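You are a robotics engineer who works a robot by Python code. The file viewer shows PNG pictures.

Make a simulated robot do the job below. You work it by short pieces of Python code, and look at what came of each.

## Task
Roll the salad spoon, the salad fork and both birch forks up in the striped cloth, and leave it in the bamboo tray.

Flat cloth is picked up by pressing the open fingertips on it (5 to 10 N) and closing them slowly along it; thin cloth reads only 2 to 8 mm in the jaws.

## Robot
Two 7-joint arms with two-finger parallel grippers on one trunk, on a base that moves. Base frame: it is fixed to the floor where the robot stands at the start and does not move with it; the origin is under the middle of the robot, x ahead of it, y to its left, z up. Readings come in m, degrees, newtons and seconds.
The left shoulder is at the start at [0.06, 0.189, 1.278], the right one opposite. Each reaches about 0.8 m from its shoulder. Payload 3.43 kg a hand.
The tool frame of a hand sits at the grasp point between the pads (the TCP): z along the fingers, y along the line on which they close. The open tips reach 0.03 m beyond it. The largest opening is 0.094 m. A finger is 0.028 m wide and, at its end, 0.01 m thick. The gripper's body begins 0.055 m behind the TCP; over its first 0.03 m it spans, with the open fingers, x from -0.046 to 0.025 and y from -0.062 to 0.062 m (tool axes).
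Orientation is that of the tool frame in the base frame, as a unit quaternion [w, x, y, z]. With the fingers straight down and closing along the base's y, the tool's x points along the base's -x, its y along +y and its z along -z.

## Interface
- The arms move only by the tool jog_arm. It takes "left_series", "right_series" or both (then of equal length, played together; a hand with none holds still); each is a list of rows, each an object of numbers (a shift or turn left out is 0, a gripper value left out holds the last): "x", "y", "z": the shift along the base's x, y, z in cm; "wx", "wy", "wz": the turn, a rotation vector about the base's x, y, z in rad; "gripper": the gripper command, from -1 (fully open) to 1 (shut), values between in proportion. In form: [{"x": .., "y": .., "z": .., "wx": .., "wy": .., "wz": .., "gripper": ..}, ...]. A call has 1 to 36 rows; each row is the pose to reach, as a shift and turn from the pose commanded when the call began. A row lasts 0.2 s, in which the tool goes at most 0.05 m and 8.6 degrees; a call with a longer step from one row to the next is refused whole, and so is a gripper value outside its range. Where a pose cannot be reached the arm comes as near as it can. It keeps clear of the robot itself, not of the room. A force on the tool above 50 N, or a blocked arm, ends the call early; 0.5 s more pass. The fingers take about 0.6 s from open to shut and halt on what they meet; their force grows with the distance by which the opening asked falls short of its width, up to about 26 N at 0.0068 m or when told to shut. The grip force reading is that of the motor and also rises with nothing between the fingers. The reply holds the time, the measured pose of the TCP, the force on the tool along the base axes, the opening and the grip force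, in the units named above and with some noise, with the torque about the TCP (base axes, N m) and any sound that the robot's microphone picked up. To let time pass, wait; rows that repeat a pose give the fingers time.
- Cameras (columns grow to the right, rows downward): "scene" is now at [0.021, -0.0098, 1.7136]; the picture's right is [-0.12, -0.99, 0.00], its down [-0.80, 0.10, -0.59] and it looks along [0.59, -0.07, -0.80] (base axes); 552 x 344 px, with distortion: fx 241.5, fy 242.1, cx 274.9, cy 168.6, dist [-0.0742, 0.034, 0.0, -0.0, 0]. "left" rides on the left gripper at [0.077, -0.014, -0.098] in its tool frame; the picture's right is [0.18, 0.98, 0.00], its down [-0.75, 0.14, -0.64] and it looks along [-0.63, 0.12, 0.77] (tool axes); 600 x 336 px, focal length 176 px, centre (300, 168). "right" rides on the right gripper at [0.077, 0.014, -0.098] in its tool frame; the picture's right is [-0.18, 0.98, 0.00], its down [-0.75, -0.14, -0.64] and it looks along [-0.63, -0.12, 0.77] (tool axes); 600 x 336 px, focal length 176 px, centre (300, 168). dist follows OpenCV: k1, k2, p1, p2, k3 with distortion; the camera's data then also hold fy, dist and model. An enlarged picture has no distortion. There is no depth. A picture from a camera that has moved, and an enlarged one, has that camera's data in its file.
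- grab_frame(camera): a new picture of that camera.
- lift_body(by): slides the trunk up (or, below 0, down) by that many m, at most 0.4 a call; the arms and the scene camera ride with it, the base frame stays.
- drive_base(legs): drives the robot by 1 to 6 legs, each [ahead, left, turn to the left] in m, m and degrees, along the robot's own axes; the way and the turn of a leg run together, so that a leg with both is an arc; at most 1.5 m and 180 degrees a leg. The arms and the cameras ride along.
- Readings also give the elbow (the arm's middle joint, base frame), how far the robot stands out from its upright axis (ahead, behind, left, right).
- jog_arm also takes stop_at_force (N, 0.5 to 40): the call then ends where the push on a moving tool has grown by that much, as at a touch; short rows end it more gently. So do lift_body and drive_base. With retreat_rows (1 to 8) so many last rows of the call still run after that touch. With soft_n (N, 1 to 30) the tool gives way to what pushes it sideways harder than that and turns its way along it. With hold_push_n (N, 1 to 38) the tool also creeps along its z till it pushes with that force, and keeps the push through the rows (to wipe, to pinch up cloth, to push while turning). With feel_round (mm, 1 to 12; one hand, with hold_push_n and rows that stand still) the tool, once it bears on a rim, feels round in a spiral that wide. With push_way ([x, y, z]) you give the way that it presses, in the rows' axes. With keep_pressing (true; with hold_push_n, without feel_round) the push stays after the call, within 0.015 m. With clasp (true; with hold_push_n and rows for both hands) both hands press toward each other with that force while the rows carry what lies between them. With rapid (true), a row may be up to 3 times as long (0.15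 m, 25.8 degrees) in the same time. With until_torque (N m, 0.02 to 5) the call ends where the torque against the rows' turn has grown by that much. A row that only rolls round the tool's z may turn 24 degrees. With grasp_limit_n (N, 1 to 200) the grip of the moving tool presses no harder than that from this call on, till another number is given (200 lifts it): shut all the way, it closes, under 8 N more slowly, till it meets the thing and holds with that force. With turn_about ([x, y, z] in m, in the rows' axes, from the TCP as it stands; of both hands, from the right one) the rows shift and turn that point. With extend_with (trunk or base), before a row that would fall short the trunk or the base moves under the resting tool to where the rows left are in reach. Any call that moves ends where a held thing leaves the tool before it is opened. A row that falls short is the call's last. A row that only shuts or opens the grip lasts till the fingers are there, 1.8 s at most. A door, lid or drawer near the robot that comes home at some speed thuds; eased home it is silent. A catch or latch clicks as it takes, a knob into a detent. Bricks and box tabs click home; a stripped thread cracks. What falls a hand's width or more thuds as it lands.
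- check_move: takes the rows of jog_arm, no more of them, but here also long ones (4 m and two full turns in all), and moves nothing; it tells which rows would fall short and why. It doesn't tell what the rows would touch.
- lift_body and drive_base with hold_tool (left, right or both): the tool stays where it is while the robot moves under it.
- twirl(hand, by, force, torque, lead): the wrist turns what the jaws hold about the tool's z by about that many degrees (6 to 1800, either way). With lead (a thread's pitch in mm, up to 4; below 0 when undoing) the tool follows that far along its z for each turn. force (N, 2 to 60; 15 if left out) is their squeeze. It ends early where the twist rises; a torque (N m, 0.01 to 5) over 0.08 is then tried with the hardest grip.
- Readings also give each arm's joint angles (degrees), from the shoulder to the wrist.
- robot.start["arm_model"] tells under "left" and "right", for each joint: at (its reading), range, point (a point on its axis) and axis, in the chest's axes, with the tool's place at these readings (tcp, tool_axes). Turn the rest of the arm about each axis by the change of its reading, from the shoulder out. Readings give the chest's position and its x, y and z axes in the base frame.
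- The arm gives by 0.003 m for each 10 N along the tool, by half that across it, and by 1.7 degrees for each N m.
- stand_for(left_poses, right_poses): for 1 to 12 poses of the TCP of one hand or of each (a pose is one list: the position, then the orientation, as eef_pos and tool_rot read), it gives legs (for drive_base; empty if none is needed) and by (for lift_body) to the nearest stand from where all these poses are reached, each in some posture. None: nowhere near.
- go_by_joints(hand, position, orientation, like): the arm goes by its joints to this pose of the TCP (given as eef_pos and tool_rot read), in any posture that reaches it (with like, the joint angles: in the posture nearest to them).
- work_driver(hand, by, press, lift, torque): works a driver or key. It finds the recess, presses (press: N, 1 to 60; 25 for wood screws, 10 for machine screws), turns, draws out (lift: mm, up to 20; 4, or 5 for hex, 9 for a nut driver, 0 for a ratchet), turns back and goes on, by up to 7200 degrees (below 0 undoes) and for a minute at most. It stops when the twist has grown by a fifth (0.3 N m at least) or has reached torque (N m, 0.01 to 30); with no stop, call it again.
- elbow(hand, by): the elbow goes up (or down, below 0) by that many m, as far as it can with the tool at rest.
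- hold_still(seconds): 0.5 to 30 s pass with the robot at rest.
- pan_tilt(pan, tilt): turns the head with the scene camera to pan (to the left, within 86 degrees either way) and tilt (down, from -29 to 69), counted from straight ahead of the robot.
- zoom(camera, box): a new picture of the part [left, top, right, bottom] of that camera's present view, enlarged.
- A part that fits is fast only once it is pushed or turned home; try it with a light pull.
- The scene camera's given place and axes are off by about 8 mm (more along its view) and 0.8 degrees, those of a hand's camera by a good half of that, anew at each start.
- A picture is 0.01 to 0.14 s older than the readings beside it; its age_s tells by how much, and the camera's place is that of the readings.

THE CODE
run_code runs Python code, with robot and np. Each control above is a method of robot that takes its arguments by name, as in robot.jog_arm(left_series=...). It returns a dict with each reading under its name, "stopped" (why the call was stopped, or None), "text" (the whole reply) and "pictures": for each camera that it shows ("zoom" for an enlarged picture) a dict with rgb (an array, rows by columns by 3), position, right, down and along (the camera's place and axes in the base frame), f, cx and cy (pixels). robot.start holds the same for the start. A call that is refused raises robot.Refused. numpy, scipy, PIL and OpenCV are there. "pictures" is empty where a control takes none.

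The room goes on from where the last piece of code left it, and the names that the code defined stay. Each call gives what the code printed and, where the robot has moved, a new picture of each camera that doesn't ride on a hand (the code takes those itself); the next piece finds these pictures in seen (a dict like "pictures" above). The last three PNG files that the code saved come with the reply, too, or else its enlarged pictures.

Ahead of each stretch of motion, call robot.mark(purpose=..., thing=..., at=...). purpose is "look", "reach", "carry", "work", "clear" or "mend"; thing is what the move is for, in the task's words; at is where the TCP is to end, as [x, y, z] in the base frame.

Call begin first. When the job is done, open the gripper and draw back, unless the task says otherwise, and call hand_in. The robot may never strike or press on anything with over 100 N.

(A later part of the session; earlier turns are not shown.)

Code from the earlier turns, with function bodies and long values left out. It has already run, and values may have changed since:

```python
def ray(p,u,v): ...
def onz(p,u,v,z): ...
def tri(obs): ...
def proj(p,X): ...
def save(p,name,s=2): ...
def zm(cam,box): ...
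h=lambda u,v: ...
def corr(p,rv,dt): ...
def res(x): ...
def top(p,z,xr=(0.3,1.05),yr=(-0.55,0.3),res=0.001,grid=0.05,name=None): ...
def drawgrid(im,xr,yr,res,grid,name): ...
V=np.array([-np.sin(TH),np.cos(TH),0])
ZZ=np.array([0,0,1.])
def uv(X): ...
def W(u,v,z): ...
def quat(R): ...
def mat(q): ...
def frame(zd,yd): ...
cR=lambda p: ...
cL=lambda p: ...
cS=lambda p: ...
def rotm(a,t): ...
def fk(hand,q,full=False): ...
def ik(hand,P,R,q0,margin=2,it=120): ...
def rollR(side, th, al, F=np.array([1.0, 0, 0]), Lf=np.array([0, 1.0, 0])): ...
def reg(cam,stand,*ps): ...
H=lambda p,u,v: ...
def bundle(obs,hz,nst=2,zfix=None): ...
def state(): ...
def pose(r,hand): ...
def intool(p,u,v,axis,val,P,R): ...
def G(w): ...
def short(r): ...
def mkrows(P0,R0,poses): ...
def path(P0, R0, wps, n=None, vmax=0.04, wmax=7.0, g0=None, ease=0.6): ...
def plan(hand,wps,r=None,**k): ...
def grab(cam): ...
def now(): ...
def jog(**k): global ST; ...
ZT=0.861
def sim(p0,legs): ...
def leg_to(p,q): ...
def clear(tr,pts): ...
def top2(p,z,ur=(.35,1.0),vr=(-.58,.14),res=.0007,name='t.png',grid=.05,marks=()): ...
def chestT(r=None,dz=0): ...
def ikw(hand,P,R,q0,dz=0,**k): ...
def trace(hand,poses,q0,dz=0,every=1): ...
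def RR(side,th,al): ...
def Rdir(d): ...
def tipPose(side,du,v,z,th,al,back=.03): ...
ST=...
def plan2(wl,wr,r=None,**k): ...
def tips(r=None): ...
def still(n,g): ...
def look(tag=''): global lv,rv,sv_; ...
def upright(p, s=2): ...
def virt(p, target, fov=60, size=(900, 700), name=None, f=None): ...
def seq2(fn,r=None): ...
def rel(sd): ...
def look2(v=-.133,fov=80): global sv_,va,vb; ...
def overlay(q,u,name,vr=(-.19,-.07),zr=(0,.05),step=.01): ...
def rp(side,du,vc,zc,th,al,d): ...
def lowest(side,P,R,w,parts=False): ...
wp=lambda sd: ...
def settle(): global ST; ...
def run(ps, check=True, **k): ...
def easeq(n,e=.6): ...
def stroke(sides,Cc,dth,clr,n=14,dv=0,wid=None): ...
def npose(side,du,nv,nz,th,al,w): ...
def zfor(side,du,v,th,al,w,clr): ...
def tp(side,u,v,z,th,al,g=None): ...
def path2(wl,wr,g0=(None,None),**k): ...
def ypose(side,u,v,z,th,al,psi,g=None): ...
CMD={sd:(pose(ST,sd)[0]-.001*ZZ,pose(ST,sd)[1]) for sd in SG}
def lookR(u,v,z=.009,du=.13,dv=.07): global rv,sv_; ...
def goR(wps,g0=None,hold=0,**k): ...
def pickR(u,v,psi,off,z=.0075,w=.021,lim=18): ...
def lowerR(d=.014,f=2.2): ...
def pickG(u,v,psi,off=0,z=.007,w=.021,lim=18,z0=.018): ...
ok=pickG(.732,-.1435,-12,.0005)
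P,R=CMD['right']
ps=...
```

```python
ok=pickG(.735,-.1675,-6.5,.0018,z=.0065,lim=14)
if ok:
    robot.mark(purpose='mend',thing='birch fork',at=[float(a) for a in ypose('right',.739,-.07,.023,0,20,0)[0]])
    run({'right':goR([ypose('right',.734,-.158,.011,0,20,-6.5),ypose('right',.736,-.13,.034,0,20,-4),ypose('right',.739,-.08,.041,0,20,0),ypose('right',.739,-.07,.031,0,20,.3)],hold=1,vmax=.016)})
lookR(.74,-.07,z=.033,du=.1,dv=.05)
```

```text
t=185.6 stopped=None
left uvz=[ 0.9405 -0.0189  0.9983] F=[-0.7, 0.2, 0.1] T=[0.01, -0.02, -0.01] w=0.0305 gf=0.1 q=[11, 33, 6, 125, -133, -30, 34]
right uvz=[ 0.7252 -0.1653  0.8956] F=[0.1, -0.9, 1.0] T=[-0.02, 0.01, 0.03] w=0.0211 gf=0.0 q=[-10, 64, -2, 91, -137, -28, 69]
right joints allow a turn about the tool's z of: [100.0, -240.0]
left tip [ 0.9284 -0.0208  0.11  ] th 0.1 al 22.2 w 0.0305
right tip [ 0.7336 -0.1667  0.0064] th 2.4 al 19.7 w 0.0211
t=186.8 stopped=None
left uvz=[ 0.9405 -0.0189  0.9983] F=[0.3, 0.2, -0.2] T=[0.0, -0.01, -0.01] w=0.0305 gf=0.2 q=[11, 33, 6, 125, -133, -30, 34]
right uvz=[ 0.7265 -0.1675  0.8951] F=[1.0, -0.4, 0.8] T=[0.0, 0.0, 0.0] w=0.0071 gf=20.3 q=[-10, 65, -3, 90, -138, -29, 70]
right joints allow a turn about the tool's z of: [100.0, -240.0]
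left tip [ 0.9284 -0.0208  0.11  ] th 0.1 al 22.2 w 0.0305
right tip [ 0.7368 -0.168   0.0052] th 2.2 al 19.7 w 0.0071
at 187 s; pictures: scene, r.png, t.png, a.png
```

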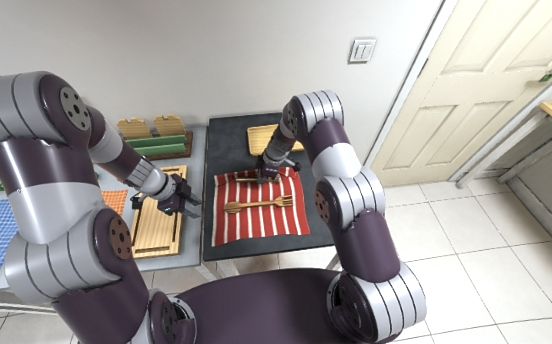

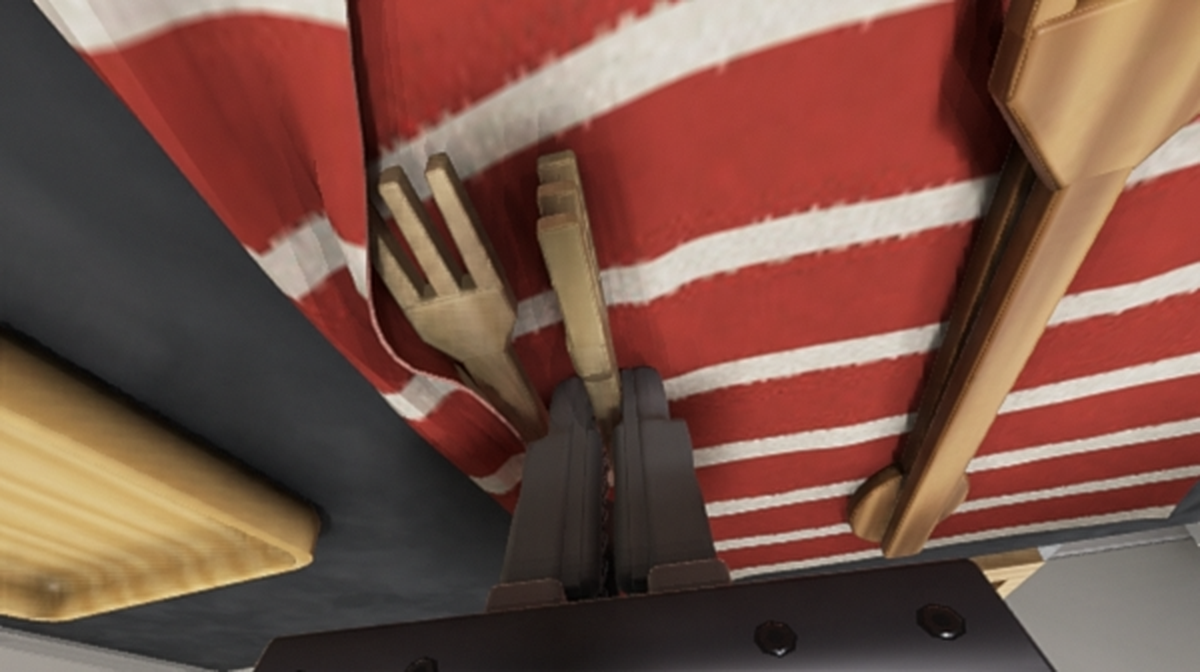

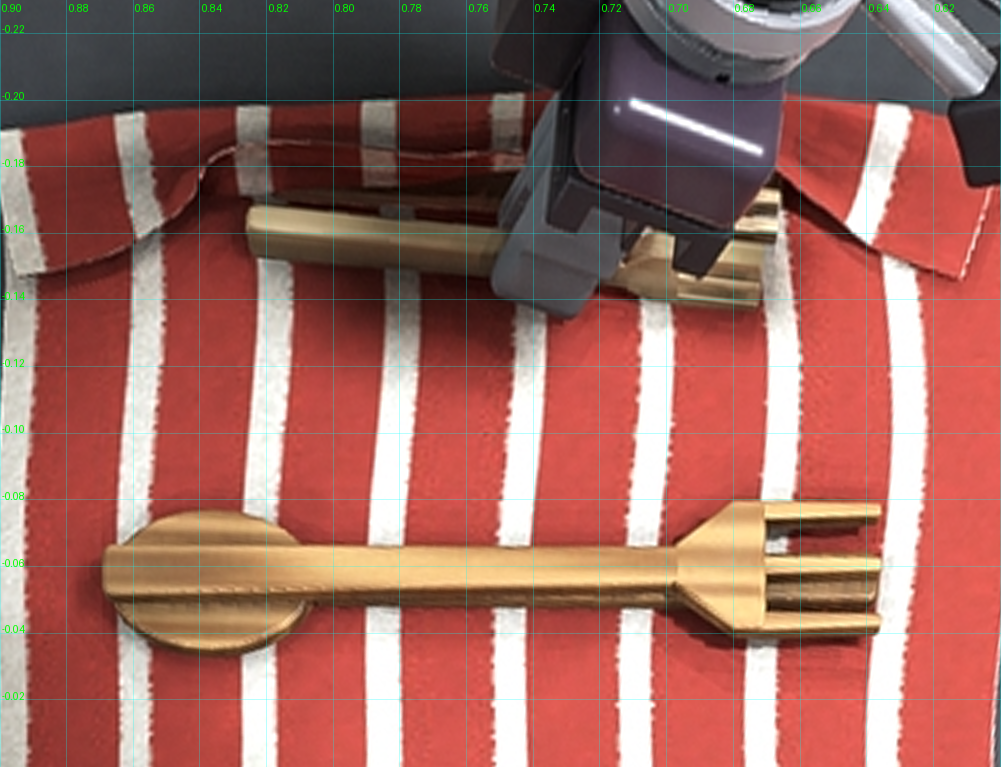

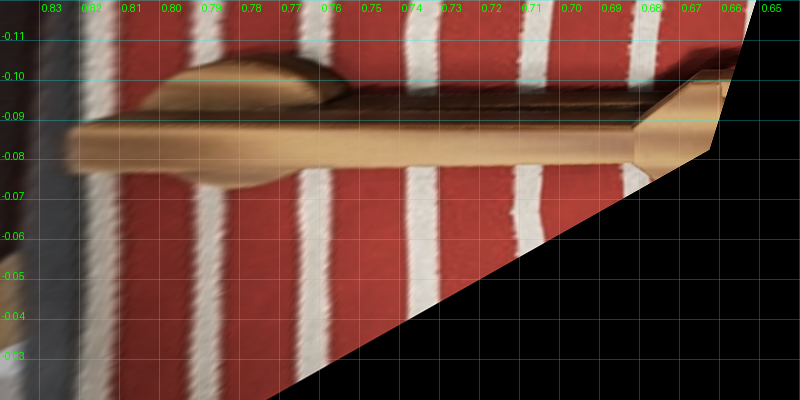

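```python
robot.mark(purpose='mend',thing='birch fork',at=[float(a) for a in ypose('right',.75,-.125,.008,0,20,0)[0]])
ps=goR([ypose('right',.737,-.163,.013,3,20,-6),ypose('right',.739,-.142,.016,16,20,-2),ypose('right',.739,-.135,.012,22,20,0)],vmax=.012,wmax=5)
ps+=[ypose('right',.739,v,z,th,20,0,G(w)) for v,z,th,w in[(-.134,.013,22,.016),(-.131,.016,18,.028),(-.129,.019,11,.036),(-.129,.02,4,.036),(-.129,.02,0,.036)]]
run({'right':ps});lookR(.73,-.14,du=.09,dv=.06)
```

```text
t=189.5 stopped=None
left uvz=[ 0.9404 -0.0186  0.9984] F=[-0.2, 0.7, -0.6] T=[0.03, 0.01, -0.01] w=0.0305 gf=0.1 q=[11, 33, 6, 125, -133, -30, 34]
right uvz=[ 0.7293 -0.1299  0.9114] F=[0.3, -0.8, -0.1] T=[-0.01, -0.01, 0.0] w=0.0357 gf=0.1 q=[-10, 60, -4, 100, -133, -27, 59]
right joints allow a turn about the tool's z of: [110.0, -230.0]
left tip [ 0.9283 -0.0207  0.1101] th 0.1 al 22.2 w 0.0305
right tip [ 0.7394 -0.1289  0.02  ] th -0.1 al 20.1 w 0.0357
at 189 s; pictures: scene, r.png, t.png, a.png
```

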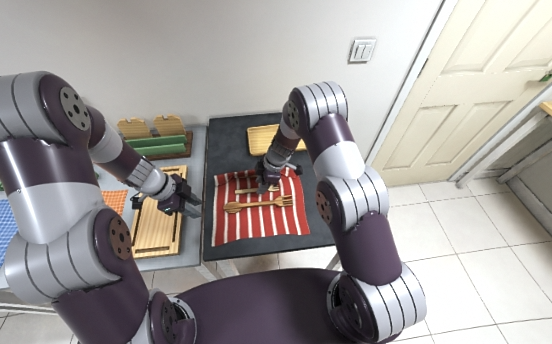

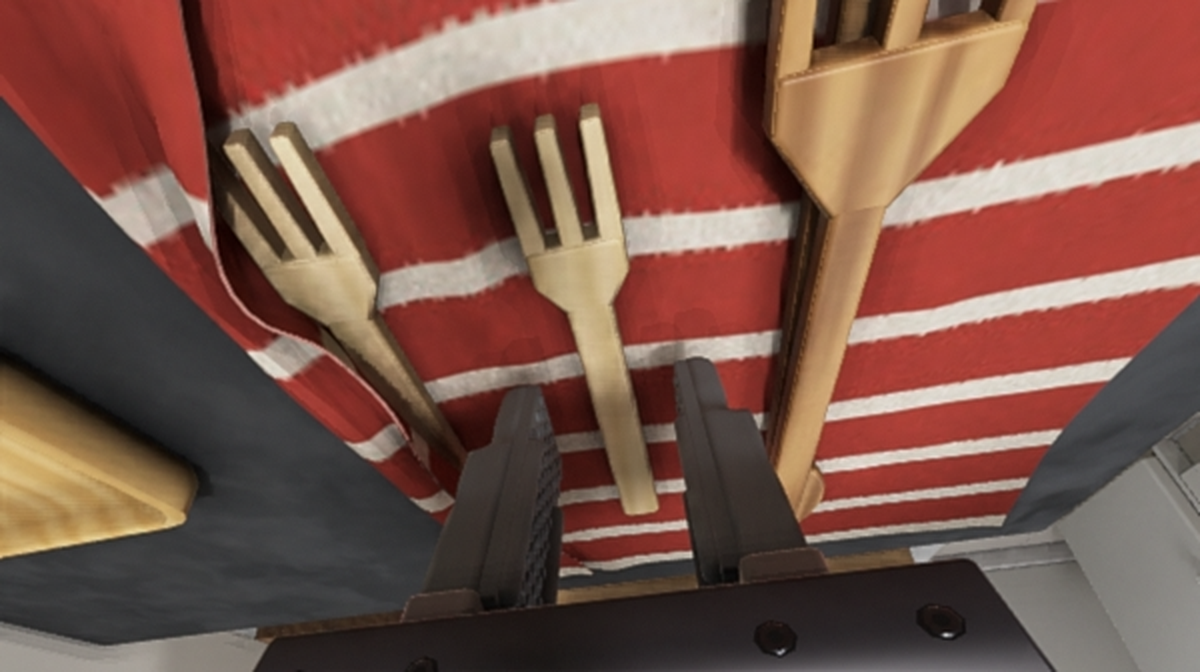

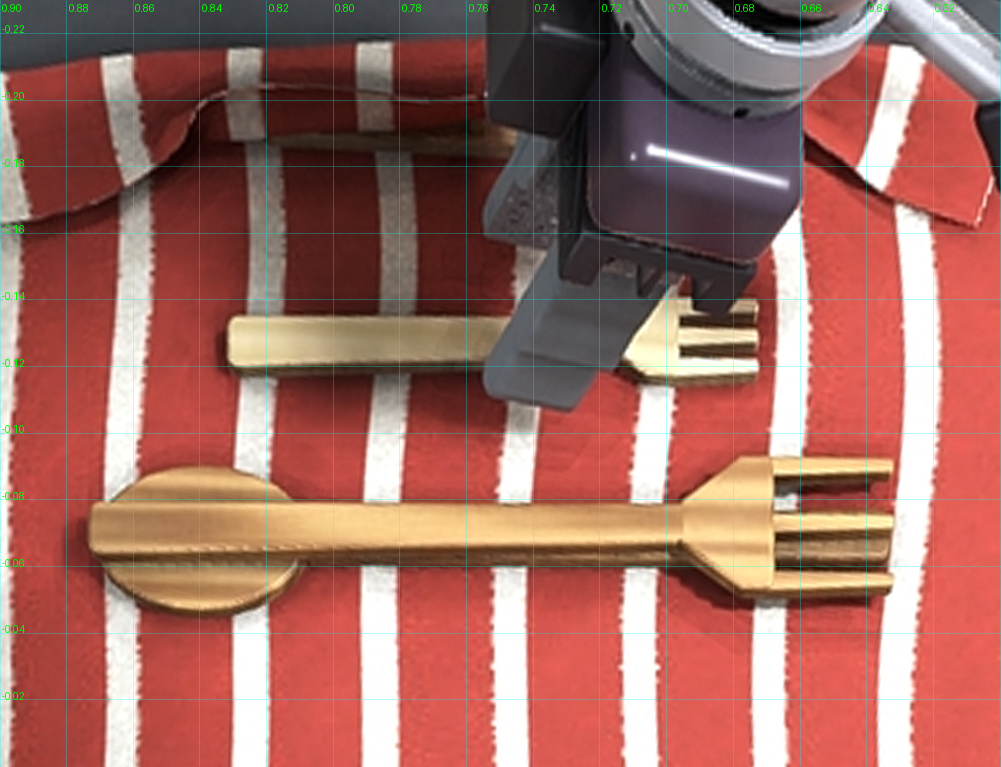

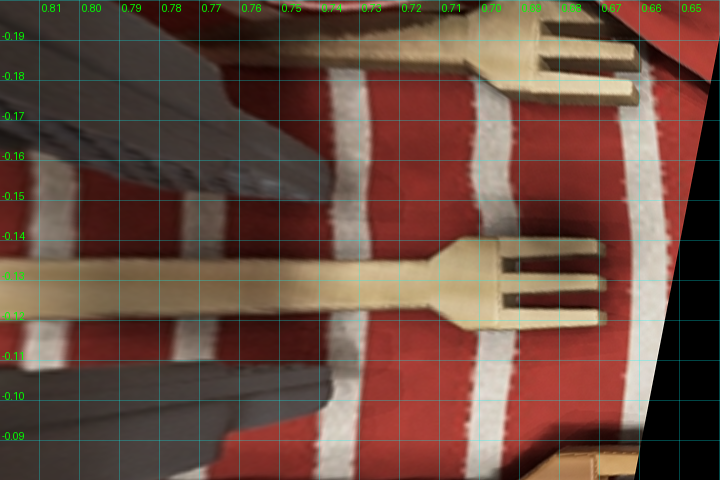

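```python
import inspect
print(tips())
```

```text
left tip [ 0.9283 -0.0207  0.1101] th 0.1 al 22.2 w 0.0305
right tip [ 0.7394 -0.1289  0.02  ] th -0.1 al 20.1 w 0.0357
None
at 189 s; pictures: none, as the robot has not moved
```

```python
lookR(.75,-.129,z=.006)
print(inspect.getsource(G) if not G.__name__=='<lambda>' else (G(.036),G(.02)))
```

```text
at 189 s; pictures: r.png, t.png, a.png
```

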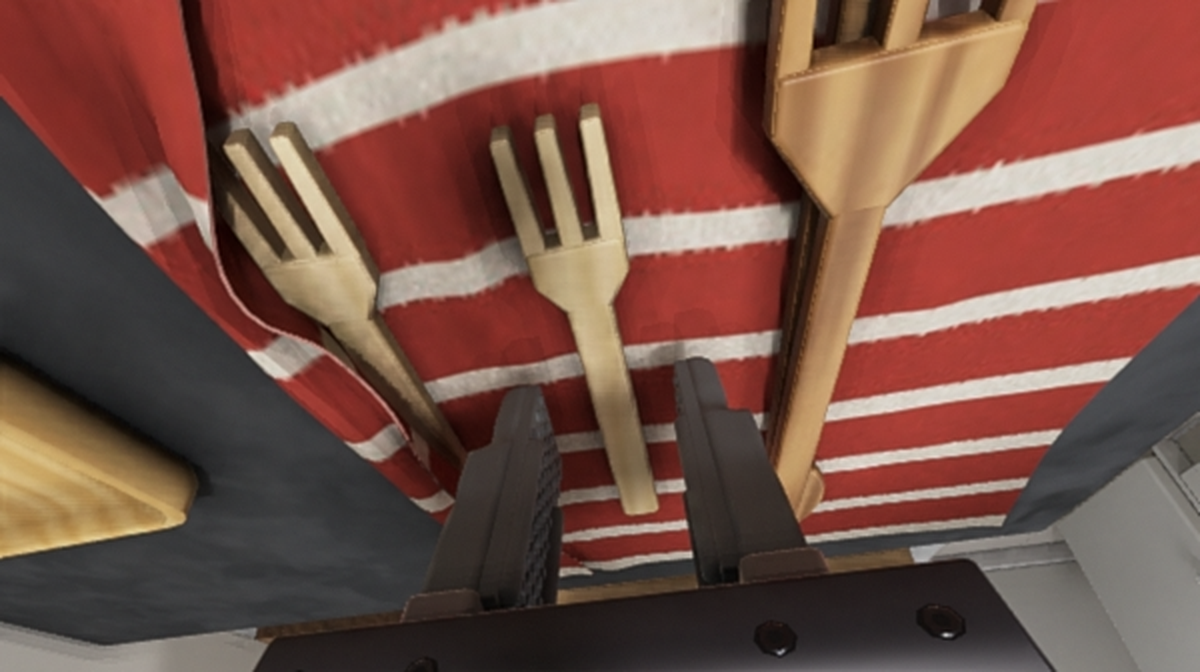

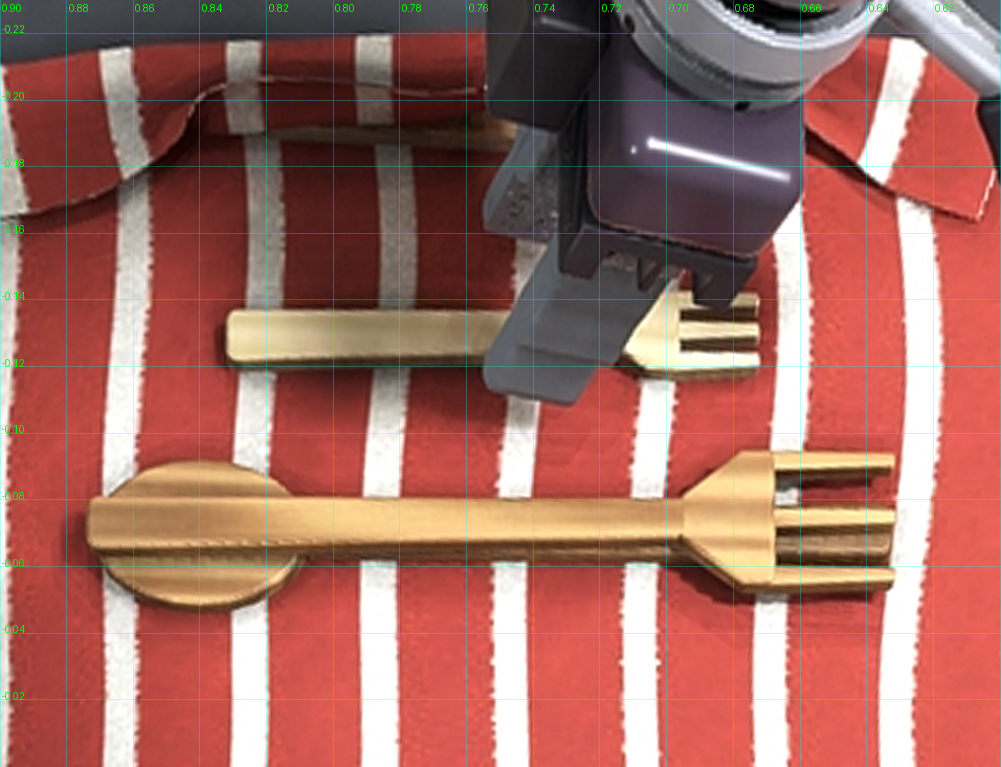

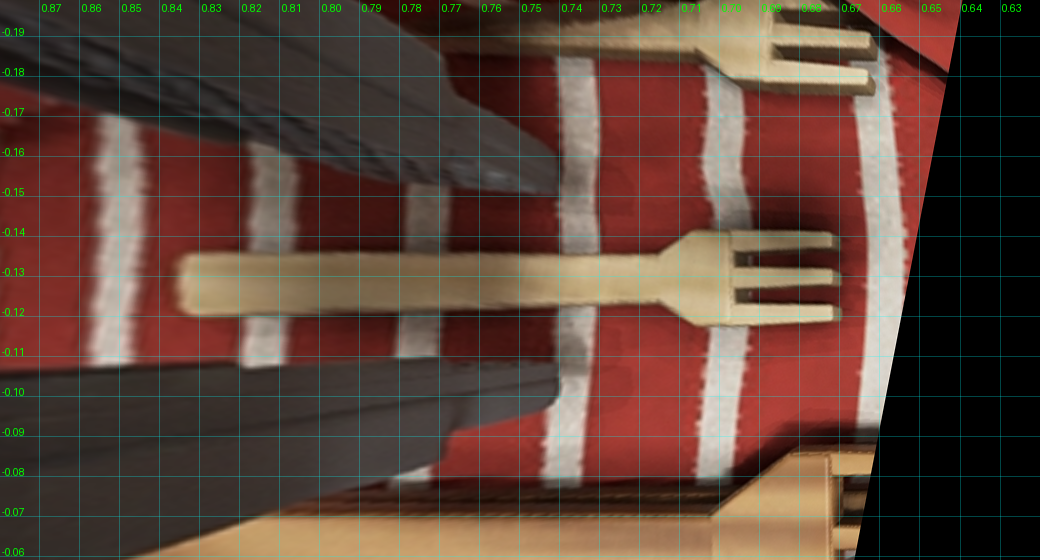

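```python
robot.mark(purpose='reach',thing='birch fork',at=list(map(float,W(.75,-.129,ZT+.035))))
print(pickG(.746,-.1292,0,z=.0072,w=.023,lim=14))
lookR(.75,-.129,z=.006)
```

```text
t=190.9 stopped=None
left uvz=[ 0.9405 -0.0189  0.9983] F=[0.1, -0.1, -1.3] T=[0.0, -0.01, 0.01] w=0.0305 gf=0.1 q=[11, 33, 6, 125, -133, -30, 34]
right uvz=[ 0.7362 -0.1277  0.8969] F=[0.4, 0.2, -0.4] T=[-0.02, 0.03, 0.0] w=0.0230 gf=0.0 q=[-12, 62, -3, 98, -132, -27, 58]
right joints allow a turn about the tool's z of: [110.0, -230.0]
left tip [ 0.9284 -0.0209  0.11  ] th 0.1 al 22.2 w 0.0305
right tip [ 0.747  -0.1286  0.0066] th -0.3 al 20.1 w 0.023
t=192.3 stopped=None
left uvz=[ 0.9405 -0.0189  0.9983] F=[0.6, 0.2, 0.5] T=[0.01, 0.03, -0.02] w=0.0305 gf=0.0 q=[11, 33, 6, 125, -133, -30, 34]
right uvz=[ 0.7359 -0.1273  0.8974] F=[0.0, 0.0, 0.4] T=[0.01, 0.01, -0.01] w=0.0121 gf=13.4 q=[-12, 62, -3, 99, -131, -26, 58]
right joints allow a turn about the tool's z of: [110.0, -230.0]
left tip [ 0.9284 -0.0209  0.11  ] th 0.1 al 22.2 w 0.0305
right tip [ 0.7462 -0.1276  0.0077] th -0.1 al 19.9 w 0.0121
True
at 192 s; pictures: scene, r.png, t.png, a.png
```

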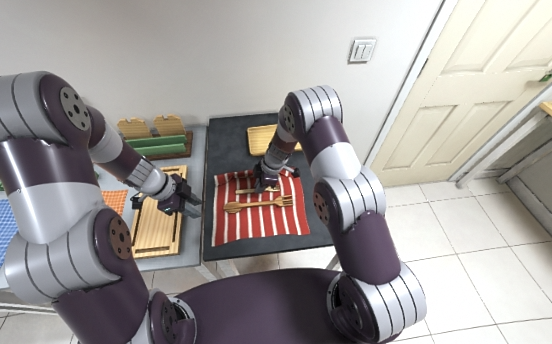

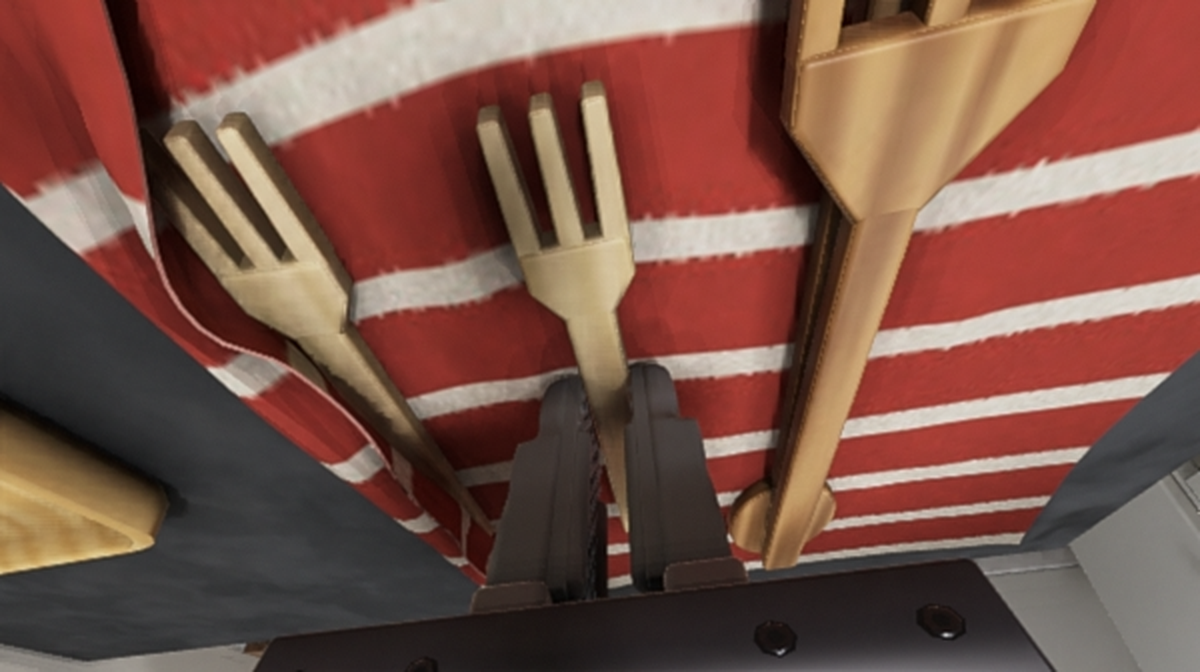

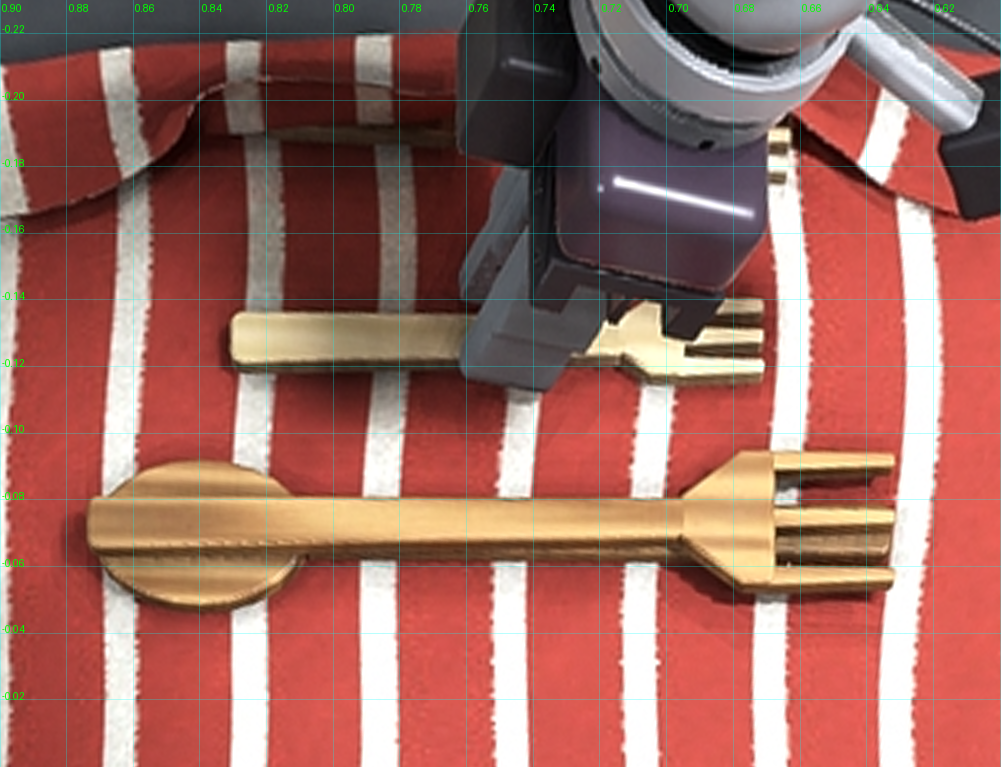

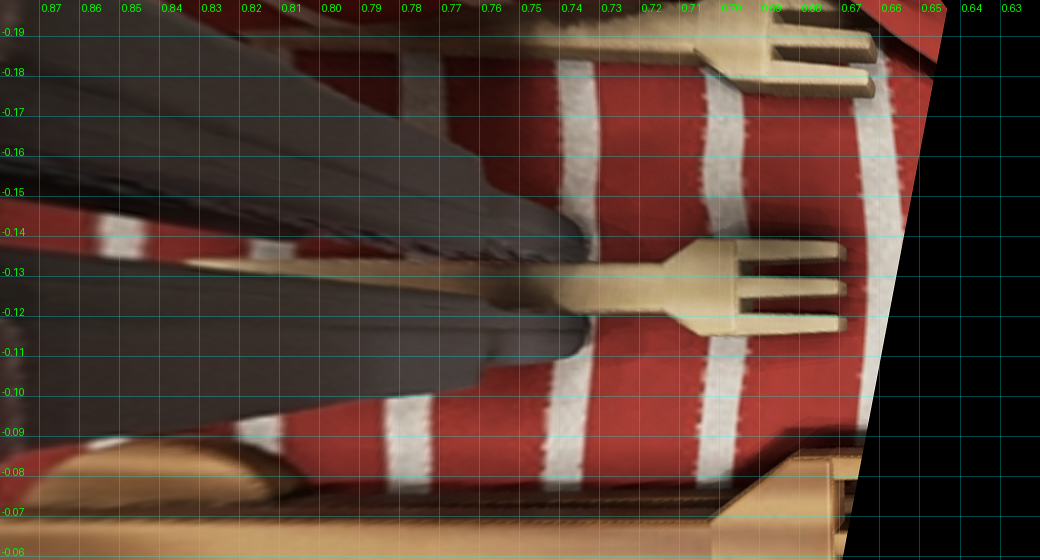

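```python
robot.mark(purpose='carry',thing='birch fork',at=list(map(float,W(.738,-.070,ZT+.055))))
ps=goR([ypose('right',.746,-.127,.03,0,20,0),ypose('right',.747,-.10,.045,0,20,0),ypose('right',.748,-.0712,.04,0,20,0),ypose('right',.748,-.071,.032,0,20,0)],vmax=.02,hold=1)
run({'right':ps})
lookR(.75,-.075,z=.022)
```

```text
t=193.9 stopped=None
left uvz=[ 0.9406 -0.0191  0.9982] F=[-0.1, -0.1, 0.6] T=[0.06, -0.02, 0.02] w=0.0305 gf=0.0 q=[11, 33, 6, 125, -133, -30, 34]
right uvz=[ 0.7374 -0.0718  0.9229] F=[-0.9, 0.2, -0.1] T=[0.02, 0.02, -0.02] w=0.0121 gf=13.2 q=[-14, 50, 3, 111, -116, -22, 44]
right joints allow a turn about the tool's z of: [130.0, -250.0]
left tip [ 0.9285 -0.021   0.1099] th 0.1 al 22.2 w 0.0305
right tip [ 0.7474 -0.0715  0.0336] th -0.0 al 19.9 w 0.0121
at 194 s; pictures: scene, r.png, t.png, a.png
```

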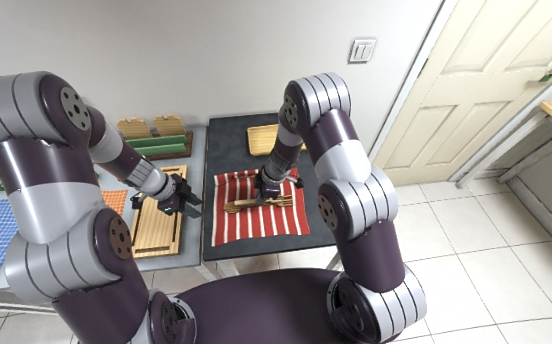

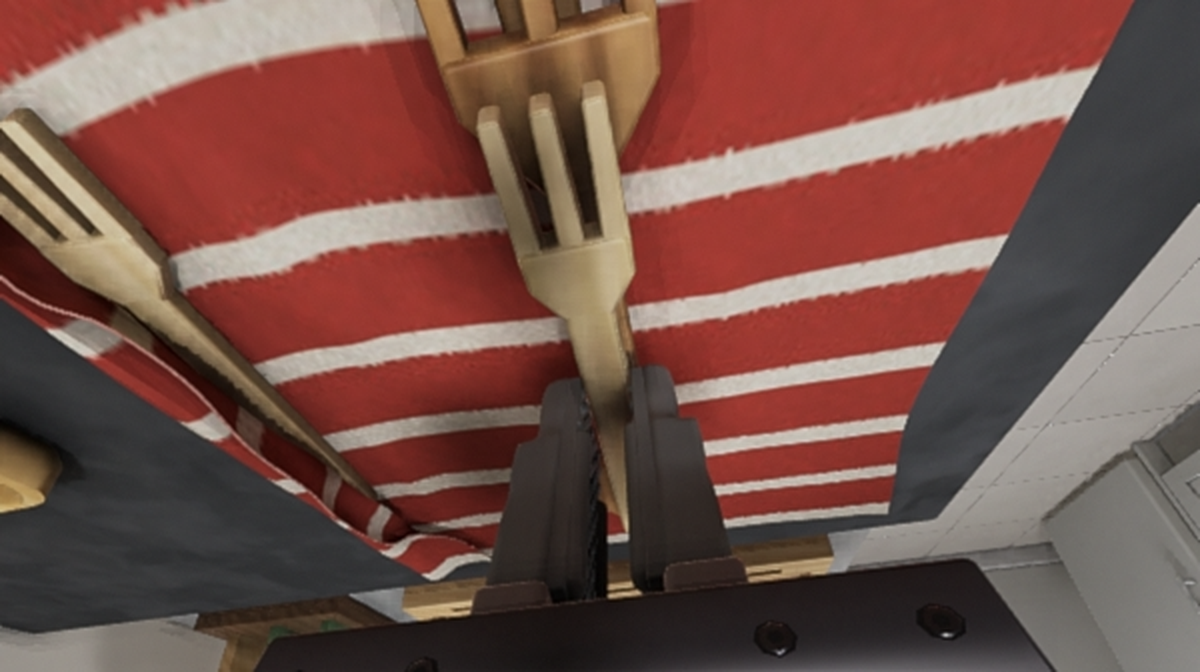

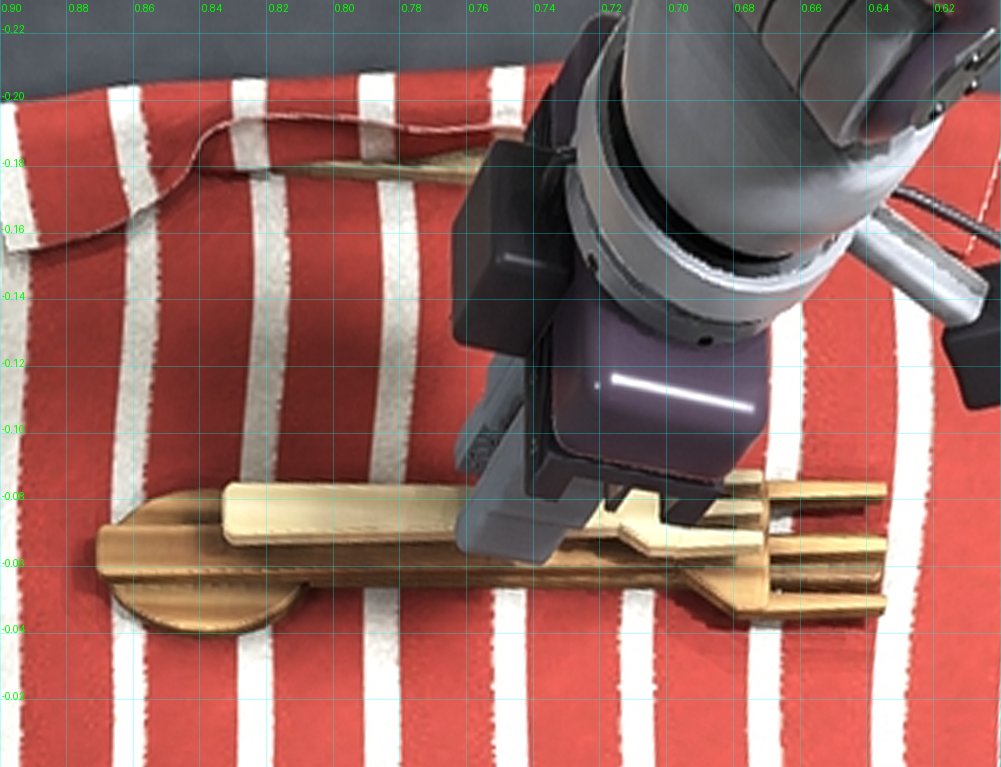

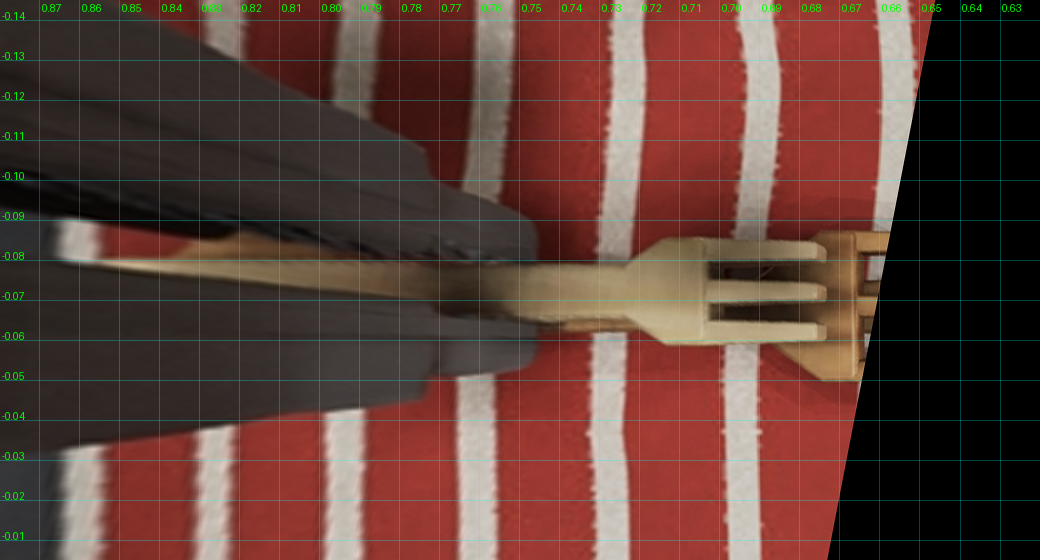

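```python
P,R=CMD['right']
run({'right':[(P+.0025*V*min(1,dz/.003)-dz*ZZ,R,None) for dz in (.002,.004,.006,.008,.010)]},stop_at_force=2.0,check=False)
if ST['stopped']:CMD['right']=(pose(ST,'right')[0],R)
lookR(.75,-.075,z=.024)
```

```text
t=195.6 stopped=stopped in row 5 (right hand): the force on the tool changed by as much as was asked; the commanded pose now lies on the row's line, as far along as the tool got
left uvz=[ 0.9405 -0.0189  0.9982] F=[0.0, 0.6, 0.2] T=[-0.01, 0.03, 0.01] w=0.0305 gf=0.0 q=[11, 33, 6, 125, -133, -30, 34]
right uvz=[ 0.7385 -0.0701  0.9131] F=[-0.3, 0.0, -0.3] T=[-0.02, 0.04, -0.02] w=0.0121 gf=12.8 q=[-14, 51, 4, 110, -113, -21, 41]
right joints allow a turn about the tool's z of: [130.0, -250.0]
stopped in row 5 (right hand): the force on the tool changed by as much as was asked; the commanded pose now lies on the row's line, as far along as the tool got
left tip [ 0.9284 -0.0208  0.1099] th 0.1 al 22.2 w 0.0305
right tip [ 0.7492 -0.0694  0.0226] th 0.0 al 19.9 w 0.0121
at 196 s; pictures: scene, r.png, t.png, a.png
```

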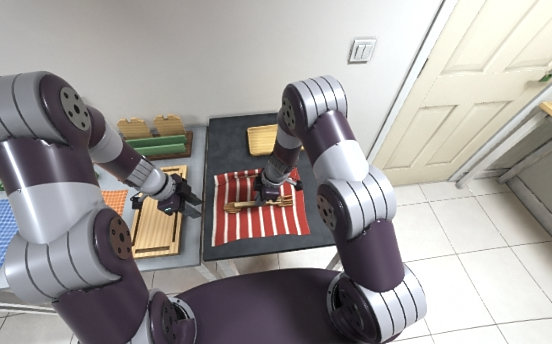

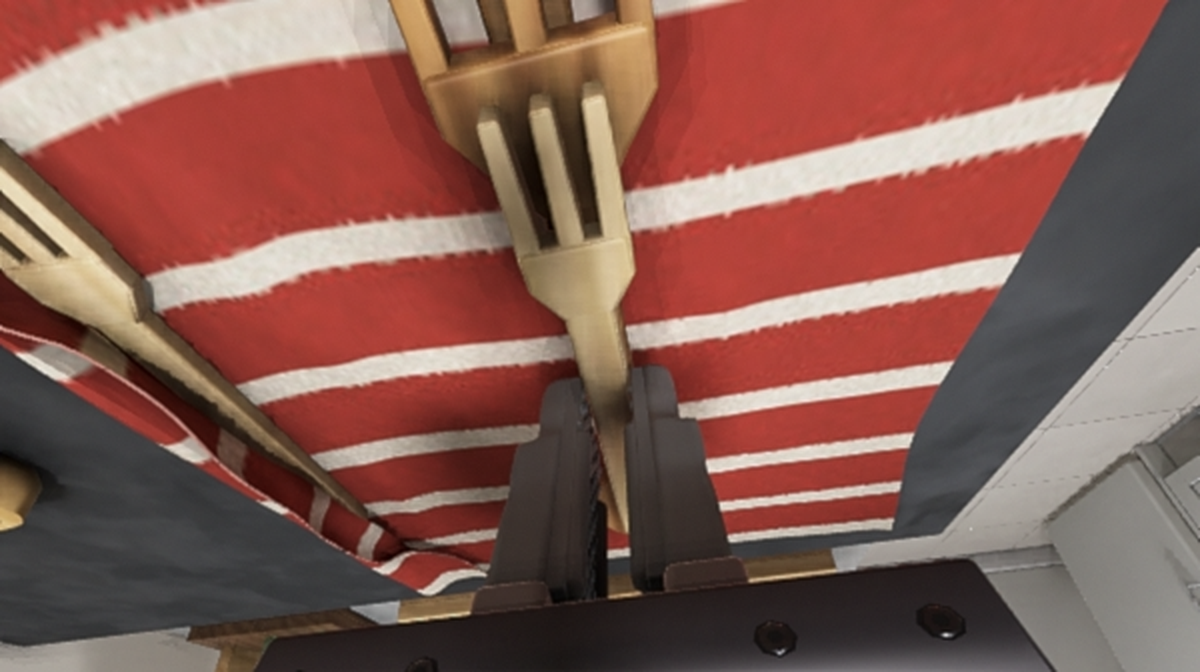

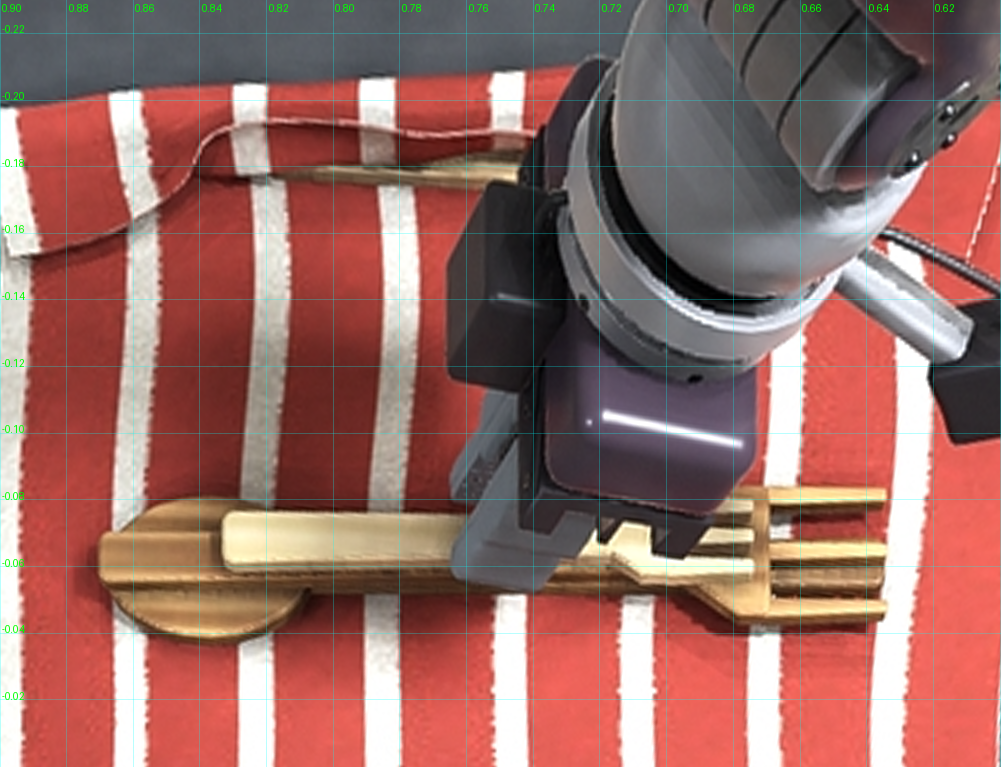

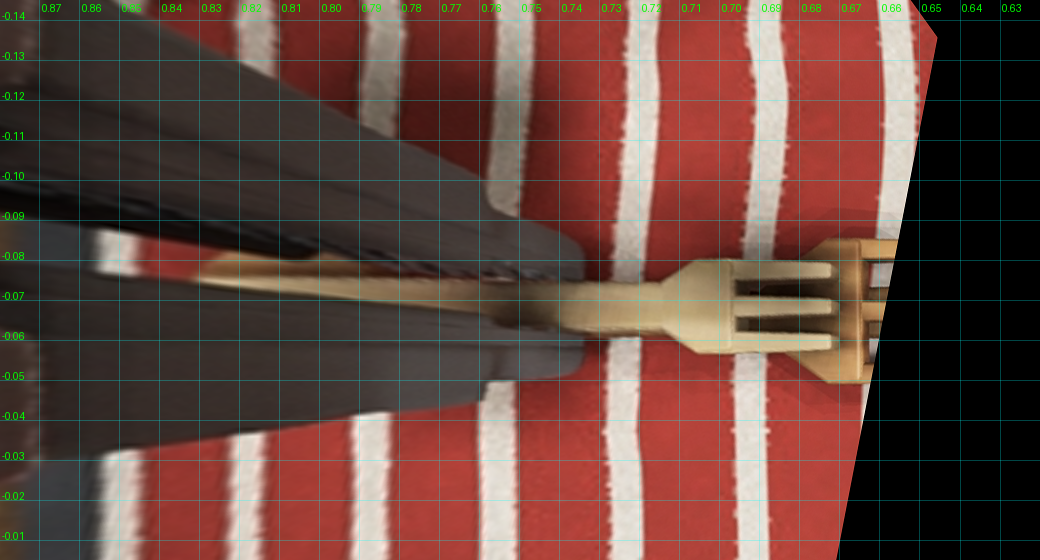

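```python
robot.mark(purpose='clear',thing='birch fork',at=list(map(float,W(.738,-.07,ZT+.075))))
P,R=CMD['right']
run({'right':[(P,R,G(.019)),(P,R,G(.026))]},check=False)
robot.mark(purpose='reach',thing='second birch fork',at=list(map(float,W(.725,-.165,ZT+.055))))
ps=goR([ypose('right',.748,-.0695,.042,0,20,0,G(.026)),ypose('right',.742,-.11,.052,0,20,0,G(.026)),ypose('right',.735,-.16,.03,0,20,0,G(.024))],g0=G(.026),vmax=.025)
run({'right':ps})
lookR(.74,-.18,z=.008)
```

```text
t=196.6 stopped=None
left uvz=[ 0.9405 -0.0189  0.9983] F=[-0.5, -0.4, 0.2] T=[0.03, -0.01, -0.01] w=0.0305 gf=0.1 q=[11, 33, 6, 125, -133, -30, 34]
right uvz=[ 0.7391 -0.0709  0.9129] F=[0.1, -0.8, -1.0] T=[-0.01, 0.02, -0.02] w=0.0259 gf=0.0 q=[-14, 51, 4, 110, -114, -21, 41]
right joints allow a turn about the tool's z of: [130.0, -250.0]
left tip [ 0.9284 -0.0208  0.11  ] th 0.1 al 22.2 w 0.0305
right tip [ 0.748  -0.0693  0.023 ] th -0.1 al 19.8 w 0.0259
t=198.3 stopped=None
left uvz=[ 0.9404 -0.0189  0.9983] F=[0.2, -0.3, 0.9] T=[0.02, 0.0, 0.0] w=0.0305 gf=0.0 q=[11, 33, 6, 125, -132, -30, 34]
right uvz=[ 0.7237 -0.1614  0.922 ] F=[0.3, -0.6, 0.5] T=[-0.01, 0.0, 0.01] w=0.0241 gf=0.2 q=[-9, 62, -6, 93, -142, -33, 68]
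right joints allow a turn about the tool's z of: [100.0, -240.0]
left tip [ 0.9283 -0.0209  0.11  ] th 0.1 al 22.2 w 0.0305
right tip [ 0.7339 -0.1604  0.0318] th -0.4 al 19.7 w 0.0241
at 198 s; pictures: scene, r.png, t.png, a.png
```

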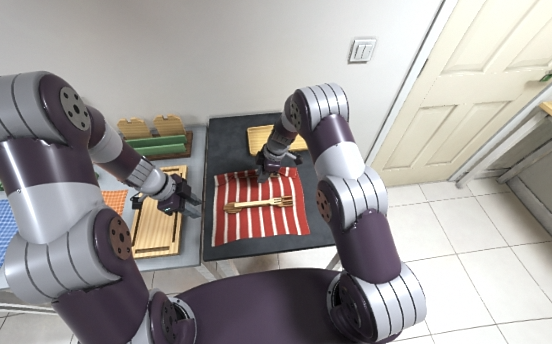

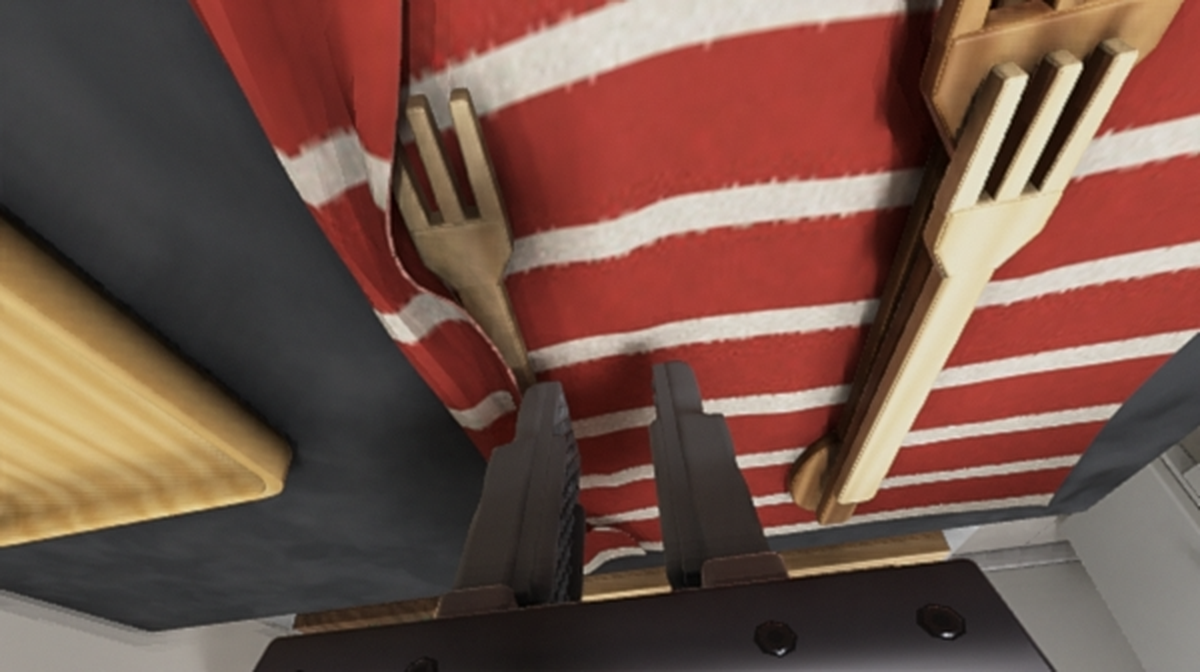

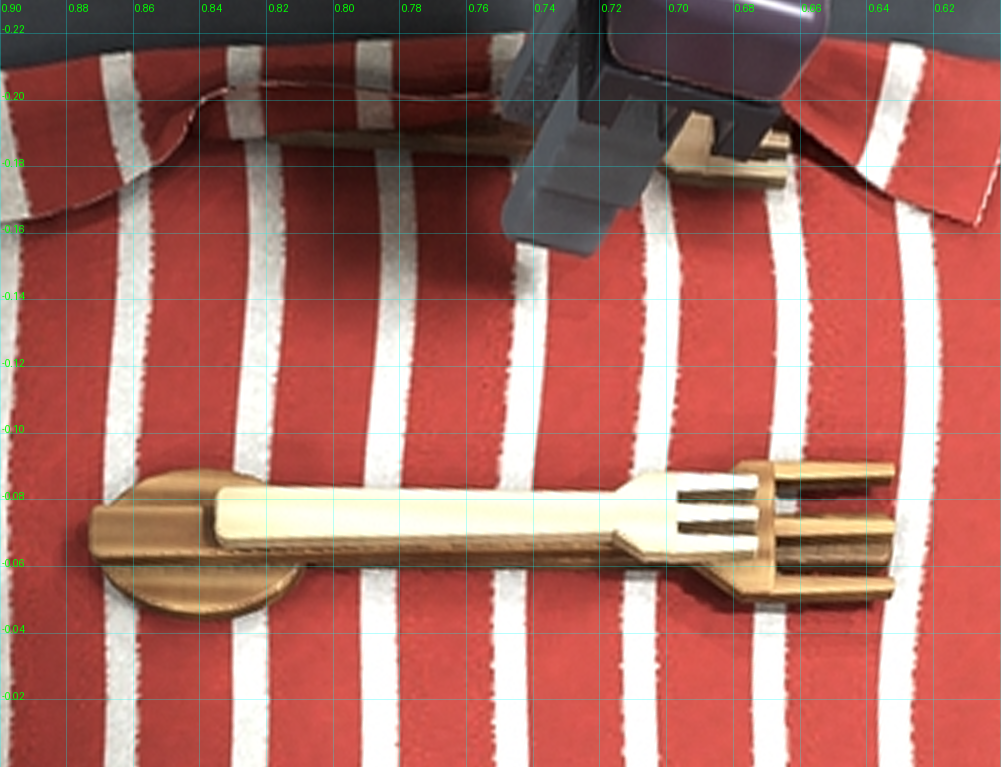

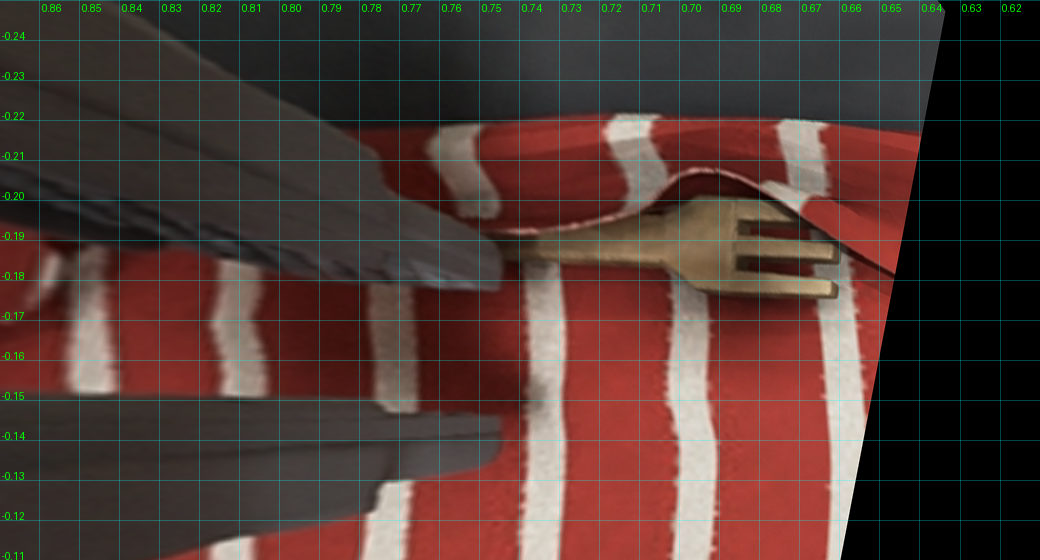

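```python
robot.mark(purpose='reach',thing='second birch fork',at=list(map(float,W(.725,-.193,ZT+.044))))
ps=[ypose('right',.736,v,z,0,20,0,G(w)) for v,z,w in[(-.162,.022,.024),(-.166,.0155,.024),(-.174,.0145,.026),(-.183,.0145,.034),(-.19,.0145,.048),(-.193,.0145,.064),(-.194,.0145,.078),(-.194,.0145,.09)]]
run({'right':ps},check=False)
lookR(.74,-.2,z=.008)
```

```text
t=200.1 stopped=None
left uvz=[ 0.9405 -0.0189  0.9983] F=[0.0, -0.5, -0.4] T=[-0.02, 0.02, -0.02] w=0.0305 gf=0.1 q=[11, 33, 6, 125, -133, -30, 34]
right uvz=[ 0.7264 -0.1946  0.9059] F=[-0.2, 0.4, -0.6] T=[-0.01, -0.03, 0.01] w=0.0900 gf=0.0 q=[-9, 70, -8, 82, -146, -37, 73]
right joints allow a turn about the tool's z of: [100.0, -240.0]
left tip [ 0.9283 -0.0209  0.11  ] th 0.1 al 22.2 w 0.0305
right tip [ 0.7365 -0.1941  0.0152] th -0.2 al 19.9 w 0.09
at 200 s; pictures: scene, r.png, t.png, a.png
```

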